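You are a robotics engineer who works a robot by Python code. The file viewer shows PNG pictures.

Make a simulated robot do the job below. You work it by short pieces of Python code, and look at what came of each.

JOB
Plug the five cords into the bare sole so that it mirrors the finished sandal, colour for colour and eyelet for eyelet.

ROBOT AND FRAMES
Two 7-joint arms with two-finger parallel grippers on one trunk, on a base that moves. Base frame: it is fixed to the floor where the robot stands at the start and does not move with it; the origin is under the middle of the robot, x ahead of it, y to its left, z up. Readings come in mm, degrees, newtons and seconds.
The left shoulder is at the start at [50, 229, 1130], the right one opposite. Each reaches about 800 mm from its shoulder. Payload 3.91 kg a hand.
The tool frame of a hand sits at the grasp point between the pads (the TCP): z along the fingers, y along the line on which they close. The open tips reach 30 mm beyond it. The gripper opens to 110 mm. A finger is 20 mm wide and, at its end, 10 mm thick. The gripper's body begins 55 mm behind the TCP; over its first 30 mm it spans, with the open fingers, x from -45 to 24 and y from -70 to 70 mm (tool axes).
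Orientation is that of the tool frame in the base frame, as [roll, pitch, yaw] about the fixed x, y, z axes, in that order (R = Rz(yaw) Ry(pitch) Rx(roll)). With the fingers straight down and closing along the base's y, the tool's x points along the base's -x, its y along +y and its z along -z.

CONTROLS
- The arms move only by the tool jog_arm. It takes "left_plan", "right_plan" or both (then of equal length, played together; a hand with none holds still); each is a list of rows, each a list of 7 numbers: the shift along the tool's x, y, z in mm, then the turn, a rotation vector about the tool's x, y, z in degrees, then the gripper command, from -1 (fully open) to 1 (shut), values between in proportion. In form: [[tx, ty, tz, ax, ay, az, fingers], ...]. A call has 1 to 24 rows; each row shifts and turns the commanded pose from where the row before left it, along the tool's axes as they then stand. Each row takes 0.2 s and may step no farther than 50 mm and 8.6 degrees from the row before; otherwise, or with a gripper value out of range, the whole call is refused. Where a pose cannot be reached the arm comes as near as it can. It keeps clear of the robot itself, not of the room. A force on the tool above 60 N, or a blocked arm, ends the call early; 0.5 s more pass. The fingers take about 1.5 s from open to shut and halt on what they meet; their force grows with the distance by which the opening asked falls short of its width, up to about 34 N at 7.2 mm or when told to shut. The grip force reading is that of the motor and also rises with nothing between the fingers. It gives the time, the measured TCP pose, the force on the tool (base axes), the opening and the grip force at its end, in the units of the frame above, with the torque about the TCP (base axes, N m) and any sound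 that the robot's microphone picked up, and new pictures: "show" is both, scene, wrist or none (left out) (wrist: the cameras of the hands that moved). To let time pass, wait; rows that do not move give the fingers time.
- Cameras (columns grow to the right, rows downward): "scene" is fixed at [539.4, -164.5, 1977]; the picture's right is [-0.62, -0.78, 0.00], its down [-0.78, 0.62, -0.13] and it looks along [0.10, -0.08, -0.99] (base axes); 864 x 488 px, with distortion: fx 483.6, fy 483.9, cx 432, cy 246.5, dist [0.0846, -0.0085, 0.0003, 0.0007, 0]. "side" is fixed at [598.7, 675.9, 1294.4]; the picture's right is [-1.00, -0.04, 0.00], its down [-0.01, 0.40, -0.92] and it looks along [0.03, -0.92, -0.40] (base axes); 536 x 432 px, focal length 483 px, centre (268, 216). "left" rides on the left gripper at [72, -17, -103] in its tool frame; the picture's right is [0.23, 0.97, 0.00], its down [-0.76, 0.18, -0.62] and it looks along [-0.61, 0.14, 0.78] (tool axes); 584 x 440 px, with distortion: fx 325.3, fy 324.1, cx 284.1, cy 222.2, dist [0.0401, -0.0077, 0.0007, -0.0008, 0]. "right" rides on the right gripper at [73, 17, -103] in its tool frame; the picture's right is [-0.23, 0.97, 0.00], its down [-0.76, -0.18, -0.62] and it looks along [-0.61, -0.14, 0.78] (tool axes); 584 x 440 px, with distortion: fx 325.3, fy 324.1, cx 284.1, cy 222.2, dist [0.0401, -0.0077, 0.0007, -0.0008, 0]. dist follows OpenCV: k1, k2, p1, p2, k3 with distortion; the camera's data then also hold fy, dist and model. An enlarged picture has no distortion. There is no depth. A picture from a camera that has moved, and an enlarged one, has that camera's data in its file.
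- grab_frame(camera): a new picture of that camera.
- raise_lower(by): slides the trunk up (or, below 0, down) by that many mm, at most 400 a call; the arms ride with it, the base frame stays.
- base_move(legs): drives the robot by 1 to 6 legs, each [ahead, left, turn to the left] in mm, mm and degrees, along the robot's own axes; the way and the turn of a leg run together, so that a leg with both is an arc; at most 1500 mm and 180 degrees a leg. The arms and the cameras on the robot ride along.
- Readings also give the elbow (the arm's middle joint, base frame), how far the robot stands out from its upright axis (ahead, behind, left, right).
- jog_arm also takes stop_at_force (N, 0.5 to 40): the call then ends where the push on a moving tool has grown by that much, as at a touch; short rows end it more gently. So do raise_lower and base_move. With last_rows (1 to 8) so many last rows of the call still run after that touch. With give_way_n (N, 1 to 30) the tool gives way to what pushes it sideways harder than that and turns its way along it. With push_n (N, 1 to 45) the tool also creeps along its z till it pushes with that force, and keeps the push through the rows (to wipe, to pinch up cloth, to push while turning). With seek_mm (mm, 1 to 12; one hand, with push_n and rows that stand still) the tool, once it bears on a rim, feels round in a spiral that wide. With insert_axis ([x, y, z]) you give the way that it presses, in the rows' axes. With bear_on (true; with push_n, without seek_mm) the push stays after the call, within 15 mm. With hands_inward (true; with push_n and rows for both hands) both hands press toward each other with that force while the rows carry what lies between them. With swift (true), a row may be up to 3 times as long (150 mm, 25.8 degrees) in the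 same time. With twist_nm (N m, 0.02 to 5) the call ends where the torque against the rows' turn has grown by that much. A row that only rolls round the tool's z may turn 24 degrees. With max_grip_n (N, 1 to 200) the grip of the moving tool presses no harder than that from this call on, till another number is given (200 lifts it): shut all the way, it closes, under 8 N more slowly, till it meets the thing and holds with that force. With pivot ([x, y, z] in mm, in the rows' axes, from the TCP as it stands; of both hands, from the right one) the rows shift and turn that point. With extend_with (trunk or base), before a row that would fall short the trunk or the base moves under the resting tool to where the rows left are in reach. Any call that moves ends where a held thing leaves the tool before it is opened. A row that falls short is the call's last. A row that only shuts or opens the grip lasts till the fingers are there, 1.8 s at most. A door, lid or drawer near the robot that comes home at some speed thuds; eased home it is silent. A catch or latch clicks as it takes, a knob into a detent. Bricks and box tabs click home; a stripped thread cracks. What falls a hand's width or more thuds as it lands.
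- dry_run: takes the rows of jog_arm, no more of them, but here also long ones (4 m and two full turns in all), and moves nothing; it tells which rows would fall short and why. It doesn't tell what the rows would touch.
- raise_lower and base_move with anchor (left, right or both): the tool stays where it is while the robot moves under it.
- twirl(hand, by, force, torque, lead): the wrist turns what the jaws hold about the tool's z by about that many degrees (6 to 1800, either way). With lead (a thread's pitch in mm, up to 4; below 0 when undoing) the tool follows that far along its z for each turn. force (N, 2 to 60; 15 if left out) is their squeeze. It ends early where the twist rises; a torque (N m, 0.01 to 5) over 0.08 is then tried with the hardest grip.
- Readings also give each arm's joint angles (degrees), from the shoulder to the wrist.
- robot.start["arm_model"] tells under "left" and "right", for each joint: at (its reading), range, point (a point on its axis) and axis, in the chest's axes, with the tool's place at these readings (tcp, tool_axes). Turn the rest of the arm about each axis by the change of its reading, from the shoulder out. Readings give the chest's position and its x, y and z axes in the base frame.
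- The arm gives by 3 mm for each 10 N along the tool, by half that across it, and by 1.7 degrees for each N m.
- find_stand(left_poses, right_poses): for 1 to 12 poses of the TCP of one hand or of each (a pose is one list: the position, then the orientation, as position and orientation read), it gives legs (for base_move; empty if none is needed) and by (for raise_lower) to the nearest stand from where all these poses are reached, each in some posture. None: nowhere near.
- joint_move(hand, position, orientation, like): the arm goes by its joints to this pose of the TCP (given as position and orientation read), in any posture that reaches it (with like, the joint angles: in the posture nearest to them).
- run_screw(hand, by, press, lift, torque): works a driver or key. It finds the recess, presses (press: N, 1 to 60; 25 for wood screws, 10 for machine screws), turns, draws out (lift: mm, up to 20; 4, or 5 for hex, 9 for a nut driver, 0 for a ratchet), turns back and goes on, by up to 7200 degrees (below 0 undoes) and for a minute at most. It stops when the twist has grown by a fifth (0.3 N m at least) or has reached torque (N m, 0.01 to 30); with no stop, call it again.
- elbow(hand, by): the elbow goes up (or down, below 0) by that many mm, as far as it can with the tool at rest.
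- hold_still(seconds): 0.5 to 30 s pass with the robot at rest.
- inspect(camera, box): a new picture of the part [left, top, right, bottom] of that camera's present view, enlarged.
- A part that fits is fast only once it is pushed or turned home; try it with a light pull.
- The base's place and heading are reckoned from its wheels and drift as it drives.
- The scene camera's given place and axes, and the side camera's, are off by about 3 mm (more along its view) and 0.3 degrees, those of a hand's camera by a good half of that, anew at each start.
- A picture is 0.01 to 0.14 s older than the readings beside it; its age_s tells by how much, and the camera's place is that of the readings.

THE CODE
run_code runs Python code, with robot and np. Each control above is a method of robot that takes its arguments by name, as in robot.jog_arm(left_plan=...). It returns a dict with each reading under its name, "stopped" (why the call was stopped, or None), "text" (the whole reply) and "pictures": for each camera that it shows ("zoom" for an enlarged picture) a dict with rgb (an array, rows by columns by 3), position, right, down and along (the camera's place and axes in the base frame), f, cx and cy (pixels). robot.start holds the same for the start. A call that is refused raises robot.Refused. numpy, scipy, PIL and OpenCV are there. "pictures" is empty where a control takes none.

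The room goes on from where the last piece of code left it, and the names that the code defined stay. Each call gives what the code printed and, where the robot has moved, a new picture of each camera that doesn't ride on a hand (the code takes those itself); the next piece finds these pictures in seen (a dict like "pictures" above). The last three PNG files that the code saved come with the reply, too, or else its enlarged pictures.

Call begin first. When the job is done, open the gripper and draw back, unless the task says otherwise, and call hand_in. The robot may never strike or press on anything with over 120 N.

Request:
begin()

```text
The code runs in /workdir/runs/start0.
clock: 0.0
left_position: [351.7, 11.9, 1131.5]
left_orientation: [180.0, 0.0, -180.0]
left_force: [0.2, 0.6, -0.3]
left_torque: [0.0, -0.01, 0.01]
left_width: 110.1
left_finger_force: 0.0
left_joint angles: [106.8, 16.1, -72.5, 101.3, -68.9, 107.6, -89.0]
left_elbow: [337.3, 297.3, 1221.2]
right_position: [334.9, -345.2, 1108.0]
right_orientation: [-180.0, -0.1, 179.9]
right_force: [-0.6, 0.8, -0.4]
right_torque: [0.03, -0.02, 0.0]
right_width: 110.0
right_finger_force: 0.0
right_joint angles: [-5.3, 115.2, 25.2, 117.8, -59.0, 93.9, -144.3]
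right_elbow: [78.6, -507.1, 1270.7]
trunk travel left (down, up): [-350.0, 153.0]
robot x, y, heading: [-0.6, -5.1, 0.0]
stands out: [409.0, 295.0, 356.0, 579.0]
chest position: [-0.8, -0.8, 1128.5]
chest axes: [[1.0, 0.0, 0.0], [0.0, 1.0, 0.0], [0.0, 0.0, 1.0]]
at 0 s; pictures: scene, side
```

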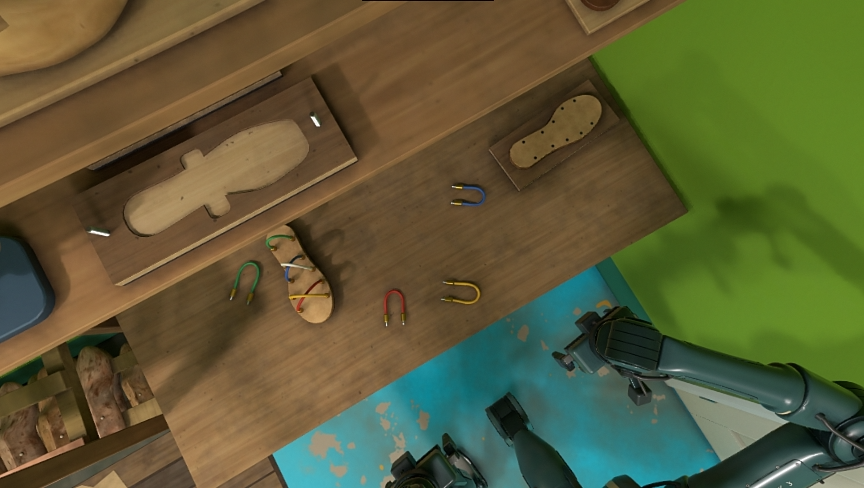

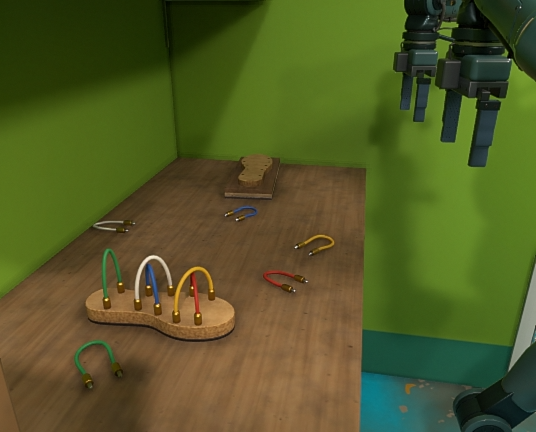

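```python
import json, os
print(robot.start.keys())
for k,v in robot.start.items():
    if k not in('pictures','text'): print(k, v)
for k,v in robot.start['pictures'].items():
    print(k,{a:b for a,b in v.items() if a!='rgb'})
from PIL import Image
r=robot.inspect(camera='scene',box=[230,210,370,335]); Image.fromarray(r['pictures']['zoom']['rgb']).save('a.png'); print(r['text']); print({a:b for a,b in r['pictures']['zoom'].items() if a!='rgb'})
r=robot.inspect(camera='scene',box=[480,70,630,200]); Image.fromarray(r['pictures']['zoom']['rgb']).save('b.png')
r=robot.inspect(camera='side',box=[70,230,250,360]); Image.fromarray(r['pictures']['zoom']['rgb']).save('c.png')
```

```text
dict_keys(['stopped', 'text', 'clock', 'left_position', 'left_orientation', 'left_force', 'left_torque', 'left_width', 'left_finger_force', 'left_joint angles', 'left_elbow', 'right_position', 'right_orientation', 'right_force', 'right_torque', 'right_width', 'right_finger_force', 'right_joint angles', 'right_elbow', 'trunk travel left (down, up)', 'robot x, y, heading', 'stands out', 'chest position', 'chest axes', 'pictures', 'arm_model'])
stopped None
clock 0.0
left_position [351.7, 11.9, 1131.5]
left_orientation [180.0, 0.0, -180.0]
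left_force [0.2, 0.6, -0.3]
left_torque [0.0, -0.01, 0.01]
left_width 110.1
left_finger_force 0.0
left_joint angles [106.8, 16.1, -72.5, 101.3, -68.9, 107.6, -89.0]
left_elbow [337.3, 297.3, 1221.2]
right_position [334.9, -345.2, 1108.0]
right_orientation [-180.0, -0.1, 179.9]
right_force [-0.6, 0.8, -0.4]
right_torque [0.03, -0.02, 0.0]
right_width 110.0
right_finger_force 0.0
right_joint angles [-5.3, 115.2, 25.2, 117.8, -59.0, 93.9, -144.3]
right_elbow [78.6, -507.1, 1270.7]
trunk travel left (down, up) [-350.0, 153.0]
robot x, y, heading [-0.6, -5.1, 0.0]
stands out [409.0, 295.0, 356.0, 579.0]
chest position [-0.8, -0.8, 1128.5]
chest axes [[1.0, 0.0, 0.0], [0.0, 1.0, 0.0], [0.0, 0.0, 1.0]]
arm_model {'left': {'at': [106.75, 16.13, -72.49, 101.32, -68.89, 107.62, -88.99], 'range': [[-66.0, 170.0], [-23.0, 147.0], [-147.0, 147.0], [2.0, 144.0], [-164.0, 164.0], [-115.0, 115.0], [-172.0, 172.0]], 'point': [[50.0, 164.6, 0.0], [50.0, 229.0, 0.0], [135.5, 254.8, 25.7], [338.5, 296.8, 93.1], [355.6, 207.2, 129.1], [352.2, 12.8, 190.9], [352.2, 12.8, 135.9]], 'axis': [[0.0, -1.0, 0.0], [-0.2882, 0.0, 0.9576], [-0.9199, -0.2778, -0.2769], [0.3549, -0.289, -0.8891], [0.0167, 0.9528, -0.303], [0.9998, -0.0176, -0.0002], [0.0002, 0.0003, 1.0]], 'slides': [False, False, False, False, False, False, False], 'tcp': [352.1, 12.7, 0.9], 'tool_axes': [[-1.0, 0.0, 0.0002], [0.0, 1.0, -0.0003], [-0.0002, -0.0003, -1.0]]}, 'right': {'at': [-5.33, 115.16, 25.16, 117.75, -59.02, 93.85, -144.28], 'range': [[-66.0, 170.0], [-23.0, 147.0], [-147.0, 147.0], [2.0, 144.0], [-164.0, 164.0], [-115.0, 115.0], [-172.0, 172.0]], 'point': [[50.0, -164.6, 0.0], [50.0, -229.0, 0.0], [53.7, -313.2, 39.4], [81.0, -506.0, 137.2], [168.2, -464.5, 153.9], [333.6, -345.9, 167.7], [333.7, -345.9, 112.7]], 'axis':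 [[0.0, -1.0, 0.0], [-0.9957, 0.0, 0.0929], [0.0395, -0.9052, 0.4232], [-0.3472, 0.3847, 0.8552], [0.8108, 0.5814, 0.0676], [-0.5828, 0.8127, -0.0003], [0.0005, 0.0, -1.0]], 'slides': [False, False, False, False, False, False, False], 'tcp': [333.7, -345.9, -22.3], 'tool_axes': [[-1.0, 0.0013, -0.0005], [0.0013, 1.0, 0.0], [0.0005, 0.0, -1.0]]}}
scene {'position': array([ 539.4, -164.5, 1977. ]), 'right': array([-0.6227, -0.7825,  0.    ]), 'down': array([-0.776 ,  0.6175, -0.1281]), 'along': array([ 0.1002, -0.0798, -0.9918]), 'f': 483.6, 'cx': 432.0, 'cy': 246.5, 'fy': 483.9, 'dist': array([ 0.0846, -0.0085,  0.0003,  0.0007,  0.    ]), 'model': 'radial', 'age_s': 0.02}
right {'position': array([ 261.1, -329.3, 1212. ]), 'right': array([ 0.2297,  0.9733, -0.001 ]), 'down': array([ 0.761 , -0.1789,  0.6236]), 'along': array([ 0.6068, -0.1441, -0.7818]), 'f': 325.3, 'cx': 284.1, 'cy': 222.2, 'fy': 324.1, 'dist': array([ 0.0401, -0.0077,  0.0007, -0.0008,  0.    ]), 'model': 'radial', 'age_s': 0.02}
left {'position': array([ 279.5,   -3.9, 1235. ]), 'right': array([-2.270e-01,  9.738e-01,  4.000e-04]), 'down': array([0.7616, 0.1773, 0.6233]), 'along': array([ 0.6069,  0.1418, -0.782 ]), 'f': 325.3, 'cx': 284.1, 'cy': 222.2, 'fy': 324.1, 'dist': array([ 0.0401, -0.0077,  0.0007, -0.0008,  0.    ]), 'model': 'radial', 'age_s': 0.02}
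side {'position': array([ 598.7,  675.9, 1294.4]), 'right': array([-0.9994, -0.0356,  0.    ]), 'down': array([-0.0143,  0.4015, -0.9158]), 'along': array([ 0.0326, -0.9152, -0.4017]), 'f': 483.1, 'cx': 268.0, 'cy': 216.0, 'age_s': 0.03}
3.91 times; it has an f, cx and cy of its own
{'position': array([ 539.4, -164.5, 1977. ]), 'right': array([-0.6227, -0.7825,  0.    ]), 'down': array([-0.776 ,  0.6175, -0.1281]), 'along': array([ 0.1002, -0.0798, -0.9918]), 'f': 1889.9, 'cx': 942.0, 'cy': 142.2, 'age_s': 0.02}
at 0 s; pictures: a.png, b.png, c.png
```

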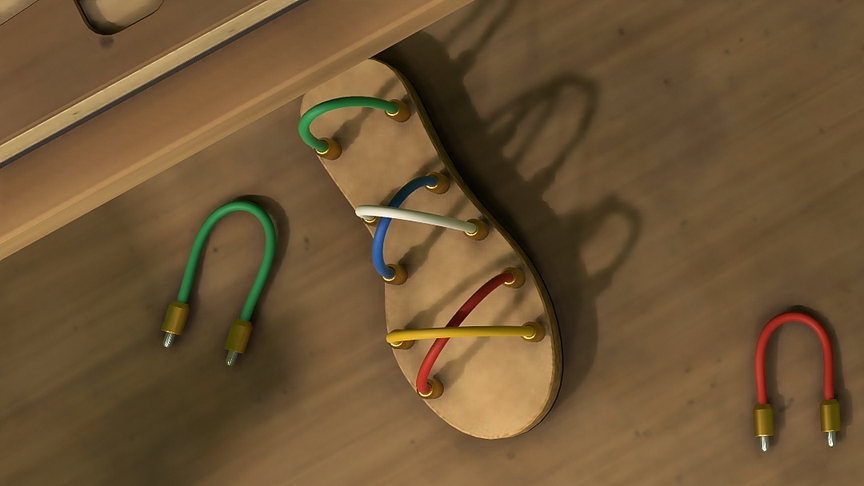

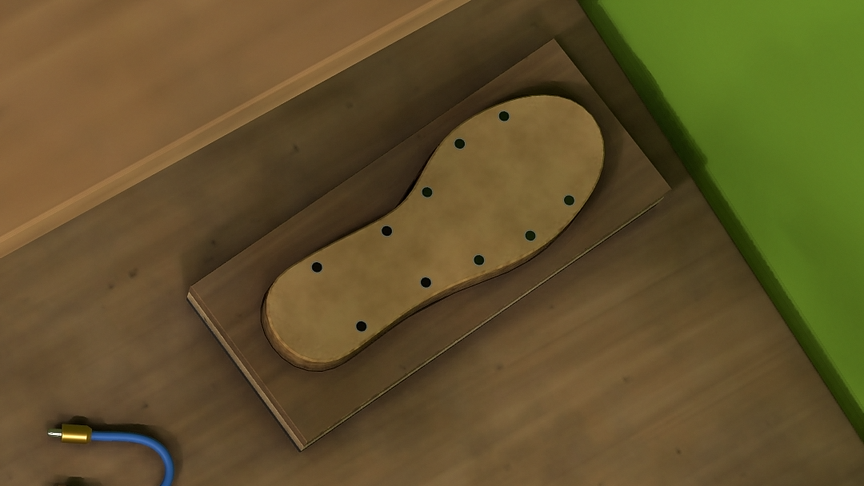

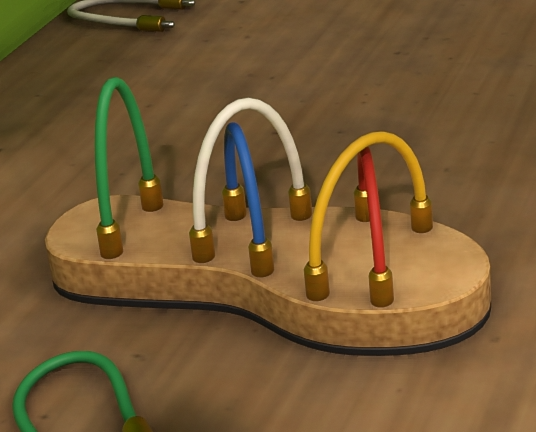

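```python
import cv2
from scipy.spatial.transform import Rotation as Rot
from PIL import ImageDraw
def save(p,name): Image.fromarray(p['rgb']).save(name)
def camR(p): return np.array([p['right'],p['down'],p['along']],float)
def ray(p,u,v):
    fx=p['f']; fy=p.get('fy',fx)
    if 'dist' in p and p['dist'] is not None:
        K=np.array([[fx,0,p['cx']],[0,fy,p['cy']],[0,0,1.]])
        x,y=cv2.undistortPoints(np.array([[[u,v]]],float),K,np.array(p['dist'],float))[0,0]
    else:
        x=(u-p['cx'])/fx; y=(v-p['cy'])/fy
    d=camR(p).T@np.array([x,y,1.]); return np.array(p['position'],float),d/np.linalg.norm(d)
def proj(p,X):
    X=np.atleast_2d(np.array(X,float))
    c=(X-np.array(p['position']))@camR(p).T
    x=c[:,0]/c[:,2]; y=c[:,1]/c[:,2]
    if 'dist' in p and p['dist'] is not None:
        k1,k2,p1,p2,k3=p['dist']; r2=x*x+y*y; f=1+k1*r2+k2*r2*r2+k3*r2**3
        x,y=x*f+2*p1*x*y+p2*(r2+2*x*x), y*f+p1*(r2+2*y*y)+2*p2*x*y
    o=np.c_[x*p['f']+p['cx'],y*p.get('fy',p['f'])+p['cy']]
    return o[0] if len(o)==1 else o
def onz(p,u,v,z):
    o,d=ray(p,u,v); return o+d*(z-o[2])/d[2]
def tri(obs):
    A=np.zeros((3,3));b=np.zeros(3)
    rs=[ray(*o) for o in obs]
    for o,d in rs:
        M=np.eye(3)-np.outer(d,d);A+=M;b+=M@o
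    X=np.linalg.solve(A,b)
    return X,[round(float(np.linalg.norm(np.cross(X-o,d))),2) for o,d in rs]
def zoom(cam,box,name=None):
    r=robot.inspect(camera=cam,box=[int(b) for b in box]); p=r['pictures']['zoom']
    if name: save(p,name)
    return p
np.set_printoptions(precision=2,suppress=True,linewidth=160)
Zs_sandal=zoom('scene',[230,210,370,335])
Zs_sole=zoom('scene',[480,70,630,200])
Zd_sandal=zoom('side',[70,230,250,360])
Zd_sole=zoom('side',[205,140,305,230],'a.png')
Zd_c=zoom('side',[240,215,350,305],'b.png')
Zs_c=zoom('scene',[360,170,520,335],'c.png')
for a,b in [((328,147),(110,245)),((399,112),(151,198)),((430,388),(381,293)),((533,331),(421,219))]:
    print(tri([(Zs_sandal,*a),(Zd_sandal,*b)]))
```

```text
(array([879.48,  34.69, 853.95]), [0.11, 0.11])
(array([870.77, -11.06, 854.63]), [0.78, 0.78])
(array([726.56,  72.17, 853.88]), [0.09, 0.09])
(array([715.58,   4.51, 854.49]), [0.26, 0.26])
at 0 s; pictures: a.png, b.png, c.png
```

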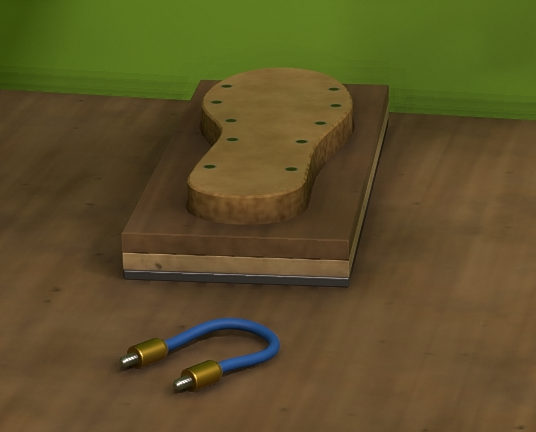

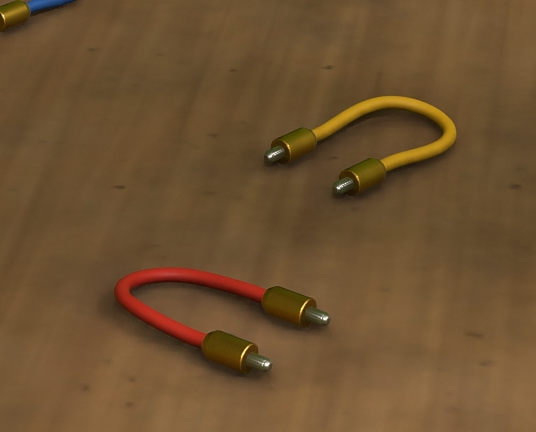

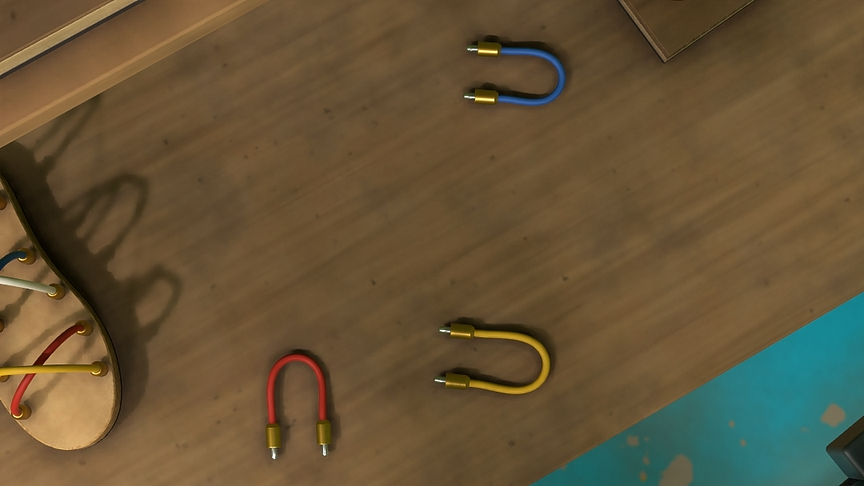

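```python
S=robot.start['pictures']['scene']; D=robot.start['pictures']['side']
hs=[(317,267),(387,231),(427,192),(460,144),(504,116),(361,326),(426,282),(479,260),(530,236),(569,200)]
hd=[(209.5,167),(232,139.5),(231,120),(216,102),(226,86),(291,169),(301.5,141.5),(320,123),(335.5,105),(334,89)]
for a,b in zip(hs,hd): print(tri([(Zs_sole,*a),(Zd_sole,*b)]))
print('board',tri([(Zs_sole,188,292),(Zd_sole,121,234)]),tri([(Zs_sole,304,444),(Zd_sole,349,241)]),tri([(Zs_sole,554,39),(Zd_sole,201,80)]),tri([(Zs_sole,670,190),(Zd_sole,388,85)]))
print('blue',tri([(Zs_c,488,48),(Zd_sole,151,351)]),tri([(Zs_c,486,96),(Zd_sole,205,374)]))
print('yellow',tri([(Zs_c,461,331),(Zd_c,296,143)]),tri([(Zs_c,457,381),(Zd_c,364,175)]))
print('red',tri([(Zs_c,274,436),(Zd_c,229,350)]),tri([(Zs_c,324,433),(Zd_c,287,306)]))
print('table corner',tri([(S,688,211),(D,366,168)]))
for uv in [(688,211),(196,488),(590,58),(116,318)]: print(onz(S,*uv,820))
print('white',onz(D,128,223,826),onz(D,121,230,826),onz(D,94,226,826))
print('green',onz(D,88,381,826),onz(D,117,369,826),onz(D,96,343,826))
save(robot.start['pictures']['left'],'a.png');save(robot.start['pictures']['right'],'b.png')
Zd_w=zoom('side',[70,180,170,260],'c.png')
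```

```text
(array([ 712.15, -578.61,  865.96]), [0.31, 0.31])
(array([ 702.82, -628.17,  866.28]), [0.45, 0.45])
(array([ 706.35, -664.29,  866.79]), [0.21, 0.21])
(array([ 718.03, -701.44,  866.41]), [0.64, 0.64])
(array([ 714.6 , -735.41,  866.48]), [0.47, 0.47])
(array([ 665.44, -575.42,  866.43]), [0.26, 0.26])
(array([ 661.86, -625.82,  866.32]), [0.24, 0.24])
(array([ 652.18, -661.15,  866.5 ]), [0.42, 0.42])
(array([ 644.04, -696.31,  866.94]), [0.4, 0.4])
(array([ 646.4 , -731.22,  866.57]), [0.15, 0.15])
board (array([ 754.17, -509.53,  850.23]), [1.36, 1.36]) (array([ 630.61, -503.87,  850.14]), [0.01, 0.01]) (array([ 736.79, -803.58,  849.76]), [0.43, 0.43]) (array([ 612.84, -794.6 ,  850.4 ]), [0.34, 0.34])
blue (array([ 728.98, -399.84,  828.58]), [0.94, 0.94]) (array([ 699.01, -373.33,  827.99]), [0.67, 0.67])
yellow (array([ 562.1 , -236.71,  828.48]), [0.33, 0.33]) (array([ 533.32, -209.28,  827.61]), [0.0, 0.0])
red (array([590.66, -68.13, 827.17]), [0.6, 0.6]) (array([ 567.98, -100.74,  827.08]), [0.83, 0.83])
table corner (array([ 343.29, -785.83,  822.41]), [0.86, 0.86])
[ 343.74 -787.21  820.  ]
[561.38 479.35 820.  ]
[ 781.38 -858.84  820.  ]
[978.43 412.21 820.  ]
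white [ 962.18 -338.93  826.  ] [ 966.53 -300.55  826.  ] [1035.48 -319.64  826.  ]
green [860.99 174.51 826.  ] [829.23 149.82 826.  ] [879.15  94.84 826.  ]
at 0 s; pictures: a.png, b.png, c.png
```

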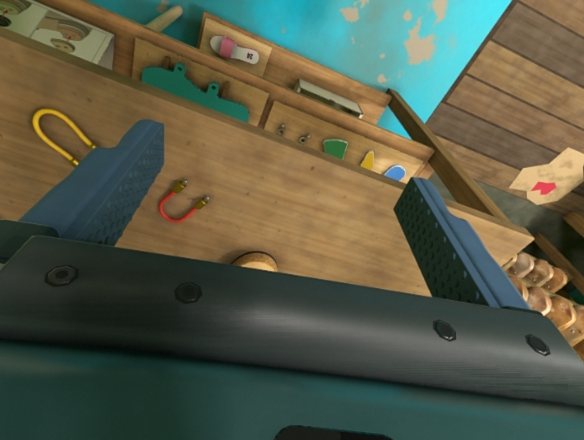

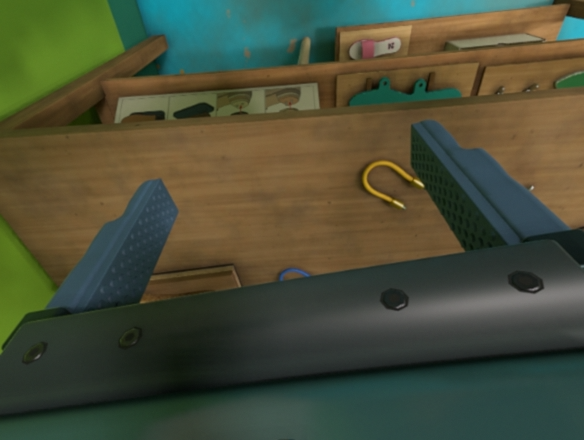

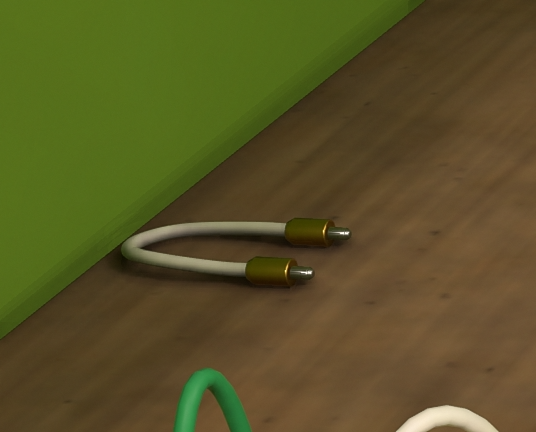

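```python
Z1=zoom('side',[120,0,320,160],'a.png')
Z2=zoom('side',[380,0,536,180],'b.png')
Z3=zoom('scene',[380,280,740,488],'c.png')
print(onz(D,177,158,822), onz(D,0,298,822), onz(D,366,168,822), onz(D,360,431,822))
print(onz(S,505,415,100))
```

```text
[ 959.08 -873.17  822.  ] [1094.37  -25.56  822.  ] [ 342.19 -787.2   822.  ] [502.92 242.01 822.  ]
[  69.09 -135.53  100.  ]
at 0 s; pictures: a.png, b.png, c.png
```

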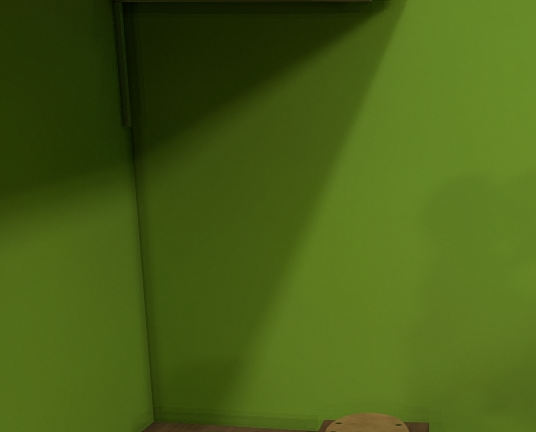

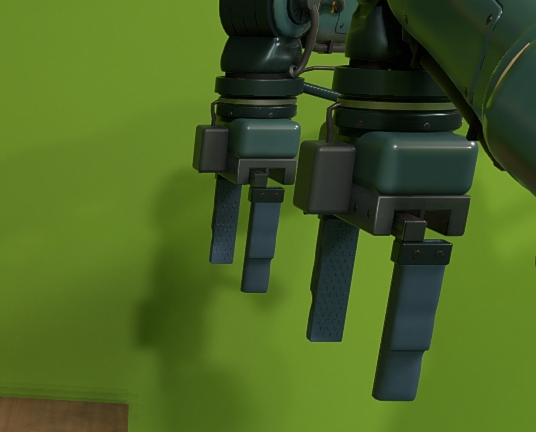

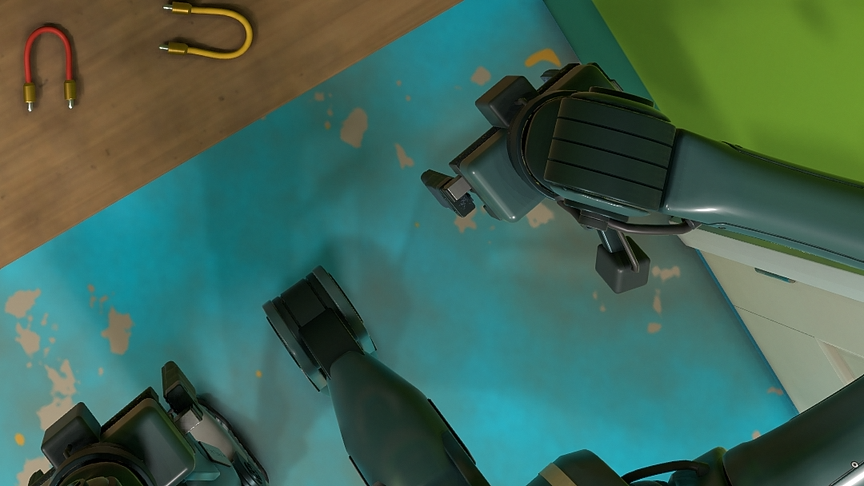

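```python
from scipy.optimize import least_squares
AM=robot.start['arm_model']
def rpy2R(o): return Rot.from_euler('xyz',o,degrees=True).as_matrix()
def R2rpy(R): return Rot.from_matrix(R).as_euler('xyz',degrees=True)
def rv(a,deg):
    a=np.array(a,float); a=a/np.linalg.norm(a); t=np.radians(deg)
    K=np.array([[0,-a[2],a[1]],[a[2],0,-a[0]],[-a[1],a[0],0]])
    return np.eye(3)+np.sin(t)*K+(1-np.cos(t))*K@K
def fk(h,q,full=False):
    m=AM[h]; R=np.eye(3); t=np.zeros(3); pts=[]
    for i in range(7):
        p=np.array(m['point'][i]); pts.append(R@p+t)
        Ri=rv(m['axis'][i],q[i]-m['at'][i])
        t=R@(p-Ri@p)+t; R=R@Ri
    P=R@np.array(m['tcp'])+t; RR=R@np.array(m['tool_axes']).T
    return (P,RR,pts) if full else (P,RR)
def ik(h,P,R,q0,chest,cR=np.eye(3),wreg=0.02,marg=3):
    Pc=cR.T@(np.array(P)-np.array(chest)); Rc=cR.T@R
    lo,hi=np.array(AM[h]['range']).T
    def f(q):
        p,r=fk(h,q)
        return np.r_[p-Pc,Rot.from_matrix(Rc.T@r).as_rotvec(degrees=True)*4,wreg*(q-q0)]
    s=least_squares(f,np.clip(q0,lo+marg+.1,hi-marg-.1),bounds=(lo+marg,hi-marg),max_nfev=60)
    return s.x,np.linalg.norm(s.fun[:6])
print(fk('right',AM['right']['at']))
# wall planes
c0=np.array([959.,-873.]); u=np.array([0.16,0.987]); w=np.array([-0.987,0.16])
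def onplane(p,uv,P0,n):
    o,d=ray(p,*uv); return o+d*((np.array(P0)-o)@n)/(d@n)
print('shelf front at right wall',onplane(Z1,(372,1),[959,-873,0],np.r_[u,0]),onplane(Z1,(122,1),[959,-873,0],np.r_[u,0]),onplane(Z1,(130,126),[959,-873,0],np.r_[u,0]))
for z in (1300,1330,1360): print(onz(S,685,0,z),onz(S,0,370,z))
```

```text
(array([ 333.7, -345.9,  -22.3]), array([[-1.,  0.,  0.],
       [ 0.,  1.,  0.],
       [-0.,  0., -1.]]))
shelf front at right wall [ 678.38 -827.51 1304.08] [ 956.21 -872.55 1304.43] [ 958.27 -872.88 1174.19]
[ 661.36 -729.75 1300.  ] [ 829.96  318.29 1300.  ]
[ 655.96 -704.71 1330.  ] [ 817.09  296.9  1330.  ]
[ 650.55 -679.66 1360.  ] [ 804.21  275.5  1360.  ]
at 0 s; pictures: none, as the robot has not moved
```

```python
import time
def Rz(d): return rv([0,0,1],d)
def toolR(az,tilt,cam):
    """hand lies toward azimuth az from the TCP, tilt from vertical; cam 'up' or 'down'"""
    hdir=np.array([np.cos(np.radians(az)),np.sin(np.radians(az)),0]); t=np.radians(tilt)
    z=-hdir*np.sin(t)-np.array([0,0,np.cos(t)])
    up=-hdir*np.cos(t)+np.array([0,0,np.sin(t)])
    x=up if cam=='up' else -up
    return np.c_[x,np.cross(z,x),z]
H0={'M1':(712.15,-578.61),'M2':(702.82,-628.17),'M3':(706.35,-664.29),'M4':(718.03,-701.44),'M5':(714.6,-735.41),
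    'L1':(665.44,-575.42),'L2':(661.86,-625.82),'L3':(652.18,-661.15),'L4':(644.04,-696.31),'L5':(646.4,-731.22)}
def clear(pts):
    # min clearance of elbow/wrist centres to right wall, back wall, shelf
    m=1e9
    for p in pts:
        d=np.array(p[:2])-c0
        m=min(m,d@np.array([0.138,0.99]),d@w, max(d@w-285,1304-p[2]), max(d@w-625,p[2]-822))
    return m
rng=np.random.default_rng(0)
def solutions(h,P,R,chest,cR,n=6):
    lo,hi=np.array(AM[h]['range']).T; out=[]
    for i in range(n):
        q0=np.array(AM[h]['at']) if i==0 else lo+(hi-lo)*rng.uniform(.15,.85,7)
        q,e=ik(h,P,R,q0,chest,cR,wreg=0.003)
        if e<1:
            pts=[cR@p+chest for p in fk(h,q,True)[2]]
            out.append((min((q-lo).min(),(hi-q).min()),clear(pts[3:]),q,pts[3]))
    return out
poses=[('L4',61),('M4',112),('L2',49),('M2',123),('L1',86),('L5',180),('M5',61)]
t0=time.time()
for h,bx,by,bh in [('right',200,-100,0),('right',220,-150,-10),('right',230,-200,-20),('left',200,-350,-45)]:
    chest=np.array([bx,by,1128.]); cR=Rz(bh); print(h,bx,by,bh)
    for k,az in poses:
        R=toolR(az,45,'down'); P=np.r_[H0[k],882]-22*R[:,2]
        s=solutions(h,P,R,chest,cR,4)
        s.sort(key=lambda a:-min(a[0],a[1]/8))
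        print('  ',k,az,len(s),s[0] if s else '')
print(time.time()-t0)
```

```text
right 200 -100 0
   L4 61 3 (np.float64(16.744391341175017), np.float64(171.06353384267993), array([  80.38,   -6.26,   93.34,   66.57, -125.59,  -62.12,   71.79]), array([ 555.8 , -315.05, 1075.03]))
   M4 112 4 (np.float64(23.919486704071314), np.float64(100.0831202868502), array([ 45.82,   0.92,  46.23,  83.07, -45.86, -71.08,  15.13]), array([ 481.81, -348.4 ,  922.08]))
   L2 49 2 (np.float64(14.777237447830297), np.float64(171.06031484204868), array([ 70.73,  -8.22,  73.09,  58.97,  68.74,  86.51, -95.78]), array([ 544.16, -303.58, 1031.36]))
   M2 123 4 (np.float64(30.59253512304312), np.float64(171.06285249554048), array([ 38.71,  68.22, -43.87, 100.47,  28.19, -84.41,  84.19]), array([ 341.25, -611.74, 1037.22]))
   L1 86 2 (np.float64(5.232253671661823), np.float64(171.06405029928408), array([-59.93, 141.77,  22.4 ,  93.48, -98.22,  76.69, -38.04]), array([ 474.11, -514.88, 1236.34]))
   L5 180 3 (np.float64(51.61079597344373), np.float64(76.48555123327782), array([-10.94,  57.07,  34.51,  83.56,  73.37, -63.39, -26.59]), array([ 236.01, -595.35,  968.71]))
   M5 61 2 (np.float64(6.946313867049234), np.float64(171.06398243278625), array([ 81.94,  22.79, 114.99,   8.95,  23.77,  80.76, -84.1 ]), array([ 524.87, -465.79, 1080.56]))
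right 220 -150 -10
   L4 61 3 (np.float64(15.020833949369319), np.float64(120.90066956661121), array([ 50.07,  -5.84,  28.73,  67.8 , -72.57, -99.98,  70.72]), array([ 478.05, -405.68,  942.9 ]))
   M4 112 2 (np.float64(24.132894376736076), np.float64(155.47689232091457), array([ 53.72,  48.43, -52.49,  84.75,  21.24, -90.87,  82.47]), array([ 370.86, -633.97, 1009.09]))
   L2 49 2 (np.float64(5.510302422285008), np.float64(147.81510006548433), array([  55.71,  -10.86,   29.53,   57.3 ,  -78.25, -109.49,   87.74]), array([ 496.84, -381.83,  969.82]))
   M2 123 3 (np.float64(22.36431555155312), np.float64(144.58875228478797), array([ 52.62,  51.69, -57.65, 100.61,  23.41, -92.64,  85.19]), array([ 356.24, -642.93, 1011.8 ]))
   L1 86 3 (np.float64(3.0000000003591225), np.float64(59.034332266068986), array([  33.53,   -3.08,   -3.35,   90.3 ,  -50.52, -112.  ,   63.4 ]), array([ 417.35, -399.2 ,  881.03]))
   L5 180 3 (np.float64(22.172844855620838), np.float64(76.491573772497), array([ -36.88,  121.21,   -9.49,   93.16, -141.83,   -9.32, -104.57]), array([ 291.96, -666.2 , 1242.39]))
   M5 61 2 (np.float64(18.68383291370878), np.float64(171.06368592969443), array([  84.77,   20.8 , -113.09,   20.68, -110.61,   92.5 ,  -68.47]), array([ 503.27, -526.8 , 1093.18]))
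right 230 -200 -20
   L4 61 2 (np.float64(5.6388304493682), np.float64(163.24941770113202), array([  85.72,   24.38, -101.74,   61.98,   61.96, -109.36,  135.04]), array([ 432.87, -634.76, 1102.29]))
   M4 112 3 (np.float64(20.699777740698607), np.float64(135.0744077153149), array([ 61.56,  31.88, -62.56,  80.7 ,  19.29, -94.3 ,  85.01]), array([ 377.23, -655.47, 1006.28]))
   L2 49 2 (np.float64(3.000000000000014), np.float64(171.06361413010723), array([  87.84,   10.15, -109.41,   47.02, -102.66,  112.  ,  -34.89]), array([ 475.76, -571.55, 1109.76]))
   M2 123 3 (np.float64(14.548406708331456), np.float64(108.2661368752722), array([  44.07,   23.63,  -42.62,   95.69,    2.16, -100.45,   68.71]), array([ 359.54, -609.86,  930.27]))
   L1 86 2 (np.float64(7.419720636644286), np.float64(171.06382508231718), array([  88.71,   18.4 , -105.88,   81.89,   61.03, -107.58,  137.14]), array([ 453.37, -609.74, 1115.79]))
   L5 180 4 (np.float64(18.39129517144542), np.float64(72.70877789242286), array([  25.35,   16.69,   18.13,   97.37, -145.61,   88.7 ,  149.77]), array([ 301.12, -570.63,  869.39]))
   M5 61 0 
left 200 -350 -45
   L4 61 1 (np.float64(30.661969380501247), np.float64(93.93617205430883), array([ 41.2 ,  17.75, -24.42,  84.76,  65.39, -84.34, -43.9 ]), array([ 606.89, -310.54,  915.94]))
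   M4 112 4 (np.float64(32.67061690580891), np.float64(171.06764599104395), array([  81.25,   39.67,  -95.37,   95.28, -131.33,   45.16, -129.79]), array([ 701.82, -269.76, 1087.92]))
   L2 49 2 (np.float64(39.28214352111186), np.float64(157.99023609729602), array([ 49.99,  39.91, -45.43,  85.85, -84.49,  75.72, 123.84]), array([ 670.3 , -230.6 ,  979.99]))
   M2 123 3 (np.float64(20.139706848821675), np.float64(171.06769819928695), array([  79.98,   48.96,  -96.17,  112.94, -143.86,   57.43, -110.36]), array([ 705.29, -219.24, 1087.85]))
   L1 86 4 (np.float64(28.075502890175827), np.float64(171.06507002833575), array([ 38.55,  58.27, -46.31, 115.92,  69.28, -52.78,  -3.62]), array([ 663.23, -127.27,  999.45]))
   L5 180 4 (np.float64(20.841921161130166), np.float64(76.59179373761954), array([  91.28,   -2.16, -111.18,   68.73, -120.97,   92.26,  -59.63]), array([ 594.45, -463.47, 1127.66]))
   M5 61 3 (np.float64(51.20543089151787), np.float64(171.06470670267208), array([ 72.93,  28.21, -74.97,  57.73, 110.37, -58.71, -57.43]), array([ 680.75, -323.77, 1050.06]))
6.989840030670166
at 0 s; pictures: none, as the robot has not moved
```

```python
ST=dict(robot.start); GR={'left':-1.0,'right':-1.0}
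def upd(r):
    for k,v in r.items():
        if k not in('pictures',): ST[k]=v
    return r
def pose(h): return np.array(ST[h+'_position'],float),rpy2R(ST[h+'_orientation'])
def g_of(wd): return float(np.clip(1-2*wd/110.,-1,1))
def rows_between(P0,R0,P1,R1,g,step=30,astep=6,nmin=1,piv=None):
    piv=np.zeros(3) if piv is None else np.array(piv,float)
    w_=Rot.from_matrix(R0.T@R1).as_rotvec(degrees=True)
    Q0=P0+R0@piv; Q1=P1+R1@piv
    n=int(max(nmin,np.ceil(np.linalg.norm(P1-P0)/step),np.ceil(np.linalg.norm(w_)/astep)))
    rows=[];P=P0;R=R0
    for i in range(1,n+1):
        Rn=R0@Rot.from_rotvec(w_*i/n,degrees=True).as_matrix(); Pn=Q0+(Q1-Q0)*i/n-Rn@piv
        rows.append([*map(float,R.T@(Pn-P)),*map(float,w_/n),float(g)]); P,R=Pn,Rn
    return rows
def status(h):
    print(h,'P',np.array(ST[h+'_position']),'o',ST[h+'_orientation'],'F',ST[h+'_force'],'T',ST[h+'_torque'],'w',ST[h+'_width'],'gf',ST[h+'_finger_force'],'\n    q',ST[h+'_joint angles'],'elb',ST[h+'_elbow'],'stop',ST['stopped'],'t',ST['clock'])
def notes(r):
    ls=[l for l in r['text'].split('\n') if not any(l.startswith(s) for s in('left_','right_','clock','trunk travel','robot x','stands out','chest'))]
    if ls: print('  >>',' | '.join(ls))
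def jog(h,rows,**kw):
    r=None
    for i in range(0,len(rows),24):
        r=upd(robot.jog_arm(**{h+'_plan':rows[i:i+24]},**kw)); notes(r)
        if r['stopped']: break
    GR[h]=rows[-1][6]
    return r
def move(h,P=None,R=None,g=None,step=30,astep=6,nmin=1,piv=None,**kw):
    P0,R0=pose(h); P=P0 if P is None else np.array(P,float); R=R0 if R is None else R
    return jog(h,rows_between(P0,R0,P,R,GR[h] if g is None else g,step,astep,nmin,piv),**kw)
def err(h,P,R):
    P0,R0=pose(h); return P0-P, Rot.from_matrix(R0@R.T).as_rotvec(degrees=True)
def grab(c,name=None):
    r=robot.grab_frame(camera=c); p=r['pictures'][c]
    if name: save(p,name)
    return p
R=toolR(0,35,'up')
r=move('right',[335,-345,1108],R); print(r['text']); print(err('right',[335,-345,1108],R))
p=grab('right','a.png')
```

```text
>> right joints allow a turn about the tool's z of: [340.0, -20.0]
clock: 1.7
left_position: [351.6, 11.8, 1131.6]
left_orientation: [180.0, 0.0, -180.0]
left_force: [0.5, 0.7, 0.7]
left_torque: [-0.01, 0.0, -0.01]
left_width: 110.1
left_finger_force: 0.1
left_joint angles: [106.8, 16.1, -72.5, 101.3, -68.9, 107.6, -89.0]
left_elbow: [337.3, 297.3, 1221.2]
right_position: [333.1, -344.8, 1108.8]
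right_orientation: [179.8, -35.0, 180.0]
right_force: [-0.1, 0.2, 0.4]
right_torque: [0.03, 0.02, -0.01]
right_width: 110.0
right_finger_force: 0.1
right_joint angles: [-27.7, 131.9, 27.0, 97.9, -39.7, 110.6, -154.4]
right_elbow: [164.9, -454.4, 1310.2]
right joints allow a turn about the tool's z of: [340.0, -20.0]
trunk travel left (down, up): [-350.0, 153.0]
robot x, y, heading: [-0.6, -5.1, 0.0]
stands out: [499.0, 295.0, 355.0, 527.0]
chest position: [-0.9, -0.9, 1128.5]
chest axes: [[1.0, 0.0, 0.0001], [0.0, 1.0, 0.0001], [-0.0001, -0.0001, 1.0]]
(array([-1.9,  0.2,  0.8]), array([ 0.16, -0.  , -0.11]))
at 2 s; pictures: scene, side, a.png
```

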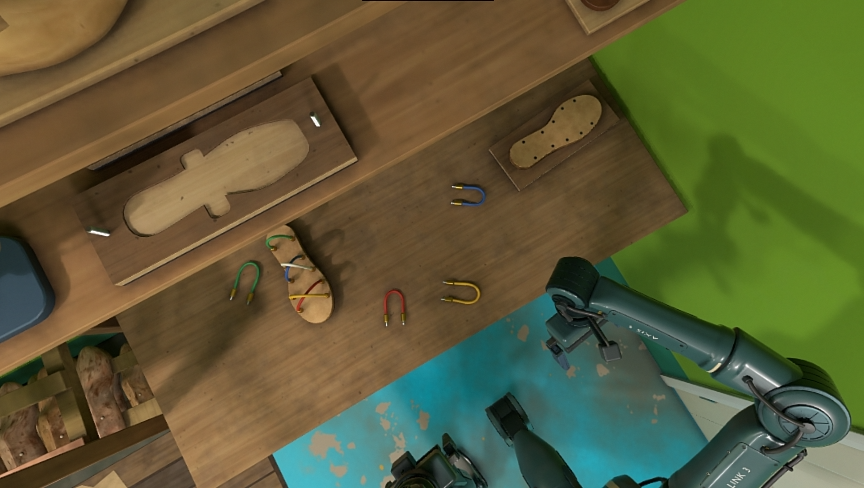

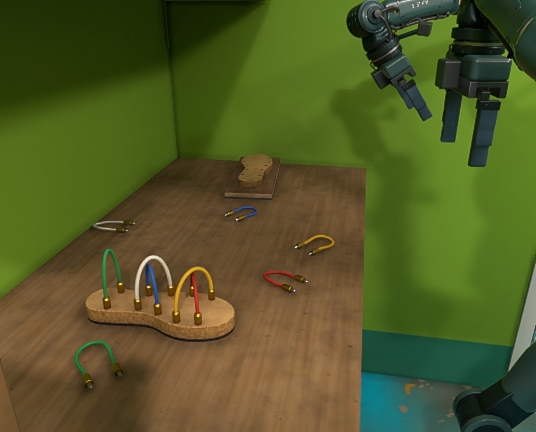

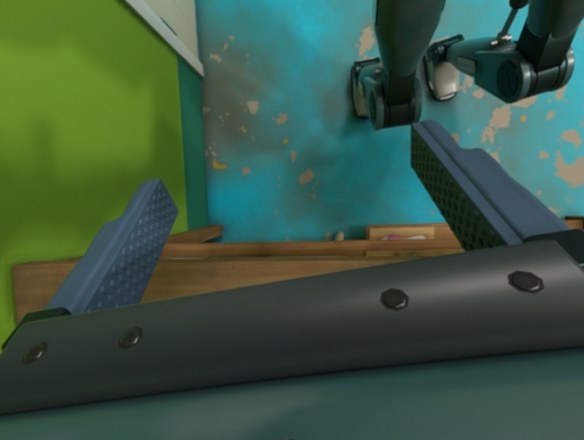

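```python
PL=robot.start['pictures']['left']; PR=robot.start['pictures']['right']
def tf(X): # table frame: depth from front edge, distance from right wall
    d=np.array(X[:2])-np.array([343.,-786.]); return np.array([d@-w,d@u,X[2]])
for a,b in [((211,80),(222,47)),]: pass
Image.fromarray(PL['rgb']).resize((1168,880)).save('a.png');Image.fromarray(PR['rgb']).resize((1168,880)).save('b.png')
X,e=tri([(PR,368,48),(PL,224,47)]);print(X,e,tf(X))
X,e=tri([(PR,336,28),(PL,204,13)]);print(X,e,tf(X))
X,e=tri([(PR,385,80),(PL,180,68)]);print(X,e,tf(X))
X,e=tri([(PR,479,63),(PL,268,95)]);print(X,e,tf(X))
print(tf(onz(p,222,232,0)))
print(tri([(p,395,105),(S,510,415)]))
```

```text
[ 518.46 -134.13  121.58] [1.73, 1.73] [ 68.88 671.47 121.58]
[ 457.87 -212.34   44.64] [1.36, 1.36] [ 21.59 584.58  44.64]
[ 495.39 -172.95  504.96] [1.55, 1.55] [ 52.32 629.47 504.96]
[511.87  14.16 489.57] [0.75, 0.75] [ 38.65 816.77 489.57]
[36.46 38.79  0.  ]
(array([ 163.19, -153.39,  502.88]), [2.01, 2.01])
at 2 s; pictures: a.png, b.png
```

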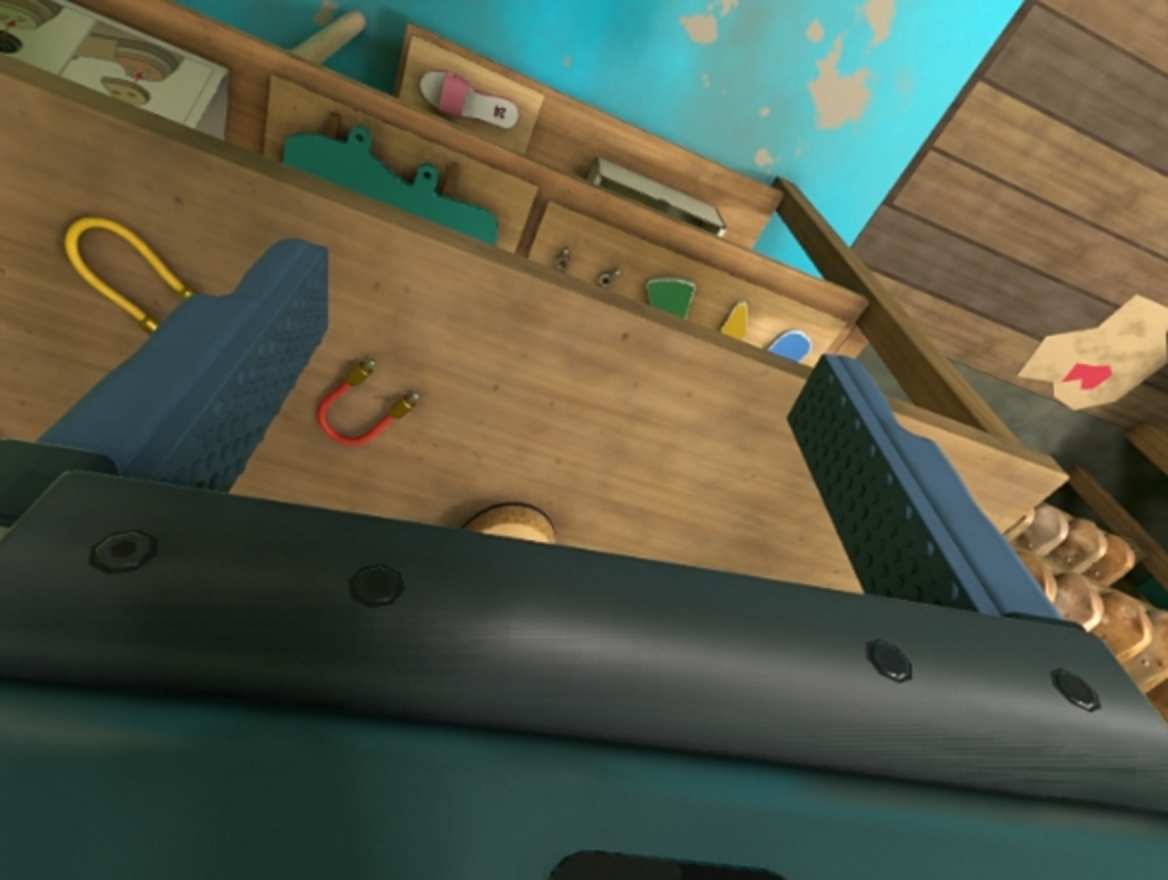

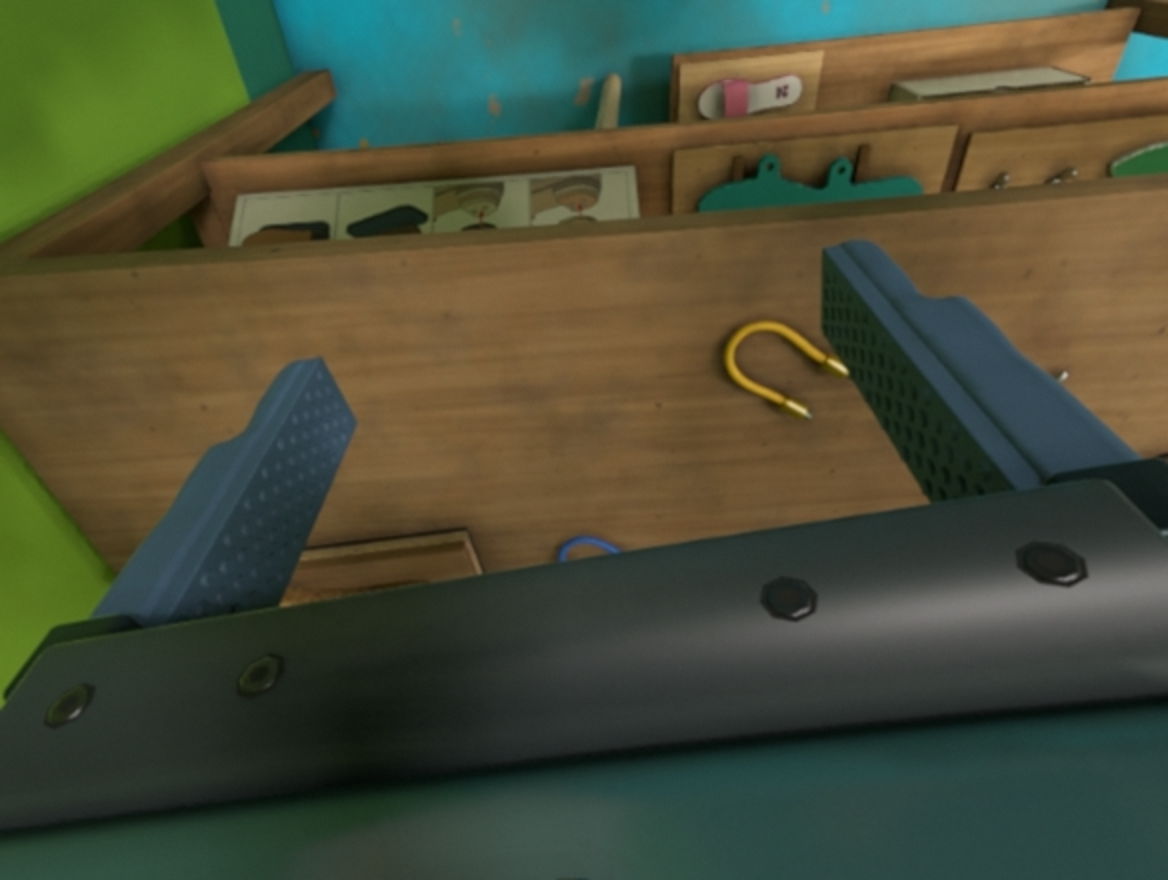

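```python
r=upd(robot.raise_lower(by=130)); print(r['text'])
p2=grab('right'); Image.fromarray(p2['rgb']).resize((1168,880)).save('a.png')
Zk=zoom('right',[300,0,584,214],'b.png')
```

```text
clock: 3.8
left_position: [353.7, 13.2, 1260.6]
left_orientation: [180.0, 0.0, -180.0]
left_force: [0.3, 0.7, 1.2]
left_torque: [0.0, -0.01, 0.01]
left_width: 110.1
left_finger_force: 0.1
left_joint angles: [106.7, 16.2, -72.7, 101.4, -68.9, 107.5, -89.0]
left_elbow: [338.1, 296.2, 1352.0]
right_position: [333.3, -345.5, 1238.3]
right_orientation: [179.8, -35.0, -179.9]
right_force: [-0.4, -0.1, -0.9]
right_torque: [-0.03, 0.0, 0.0]
right_width: 110.0
right_finger_force: 0.1
right_joint angles: [-27.7, 132.0, 26.9, 98.0, -39.7, 110.3, -154.5]
right_elbow: [166.8, -452.0, 1441.7]
trunk travel left (down, up): [-480.0, 23.0]
robot x, y, heading: [-0.6, -5.1, 0.0]
stands out: [499.0, 295.0, 356.0, 526.0]
chest position: [-0.2, 0.0, 1259.8]
chest axes: [[1.0, 0.0, -0.0002], [0.0, 1.0, 0.0001], [0.0002, -0.0001, 1.0]]
at 4 s; pictures: scene, side, a.png, b.png
```

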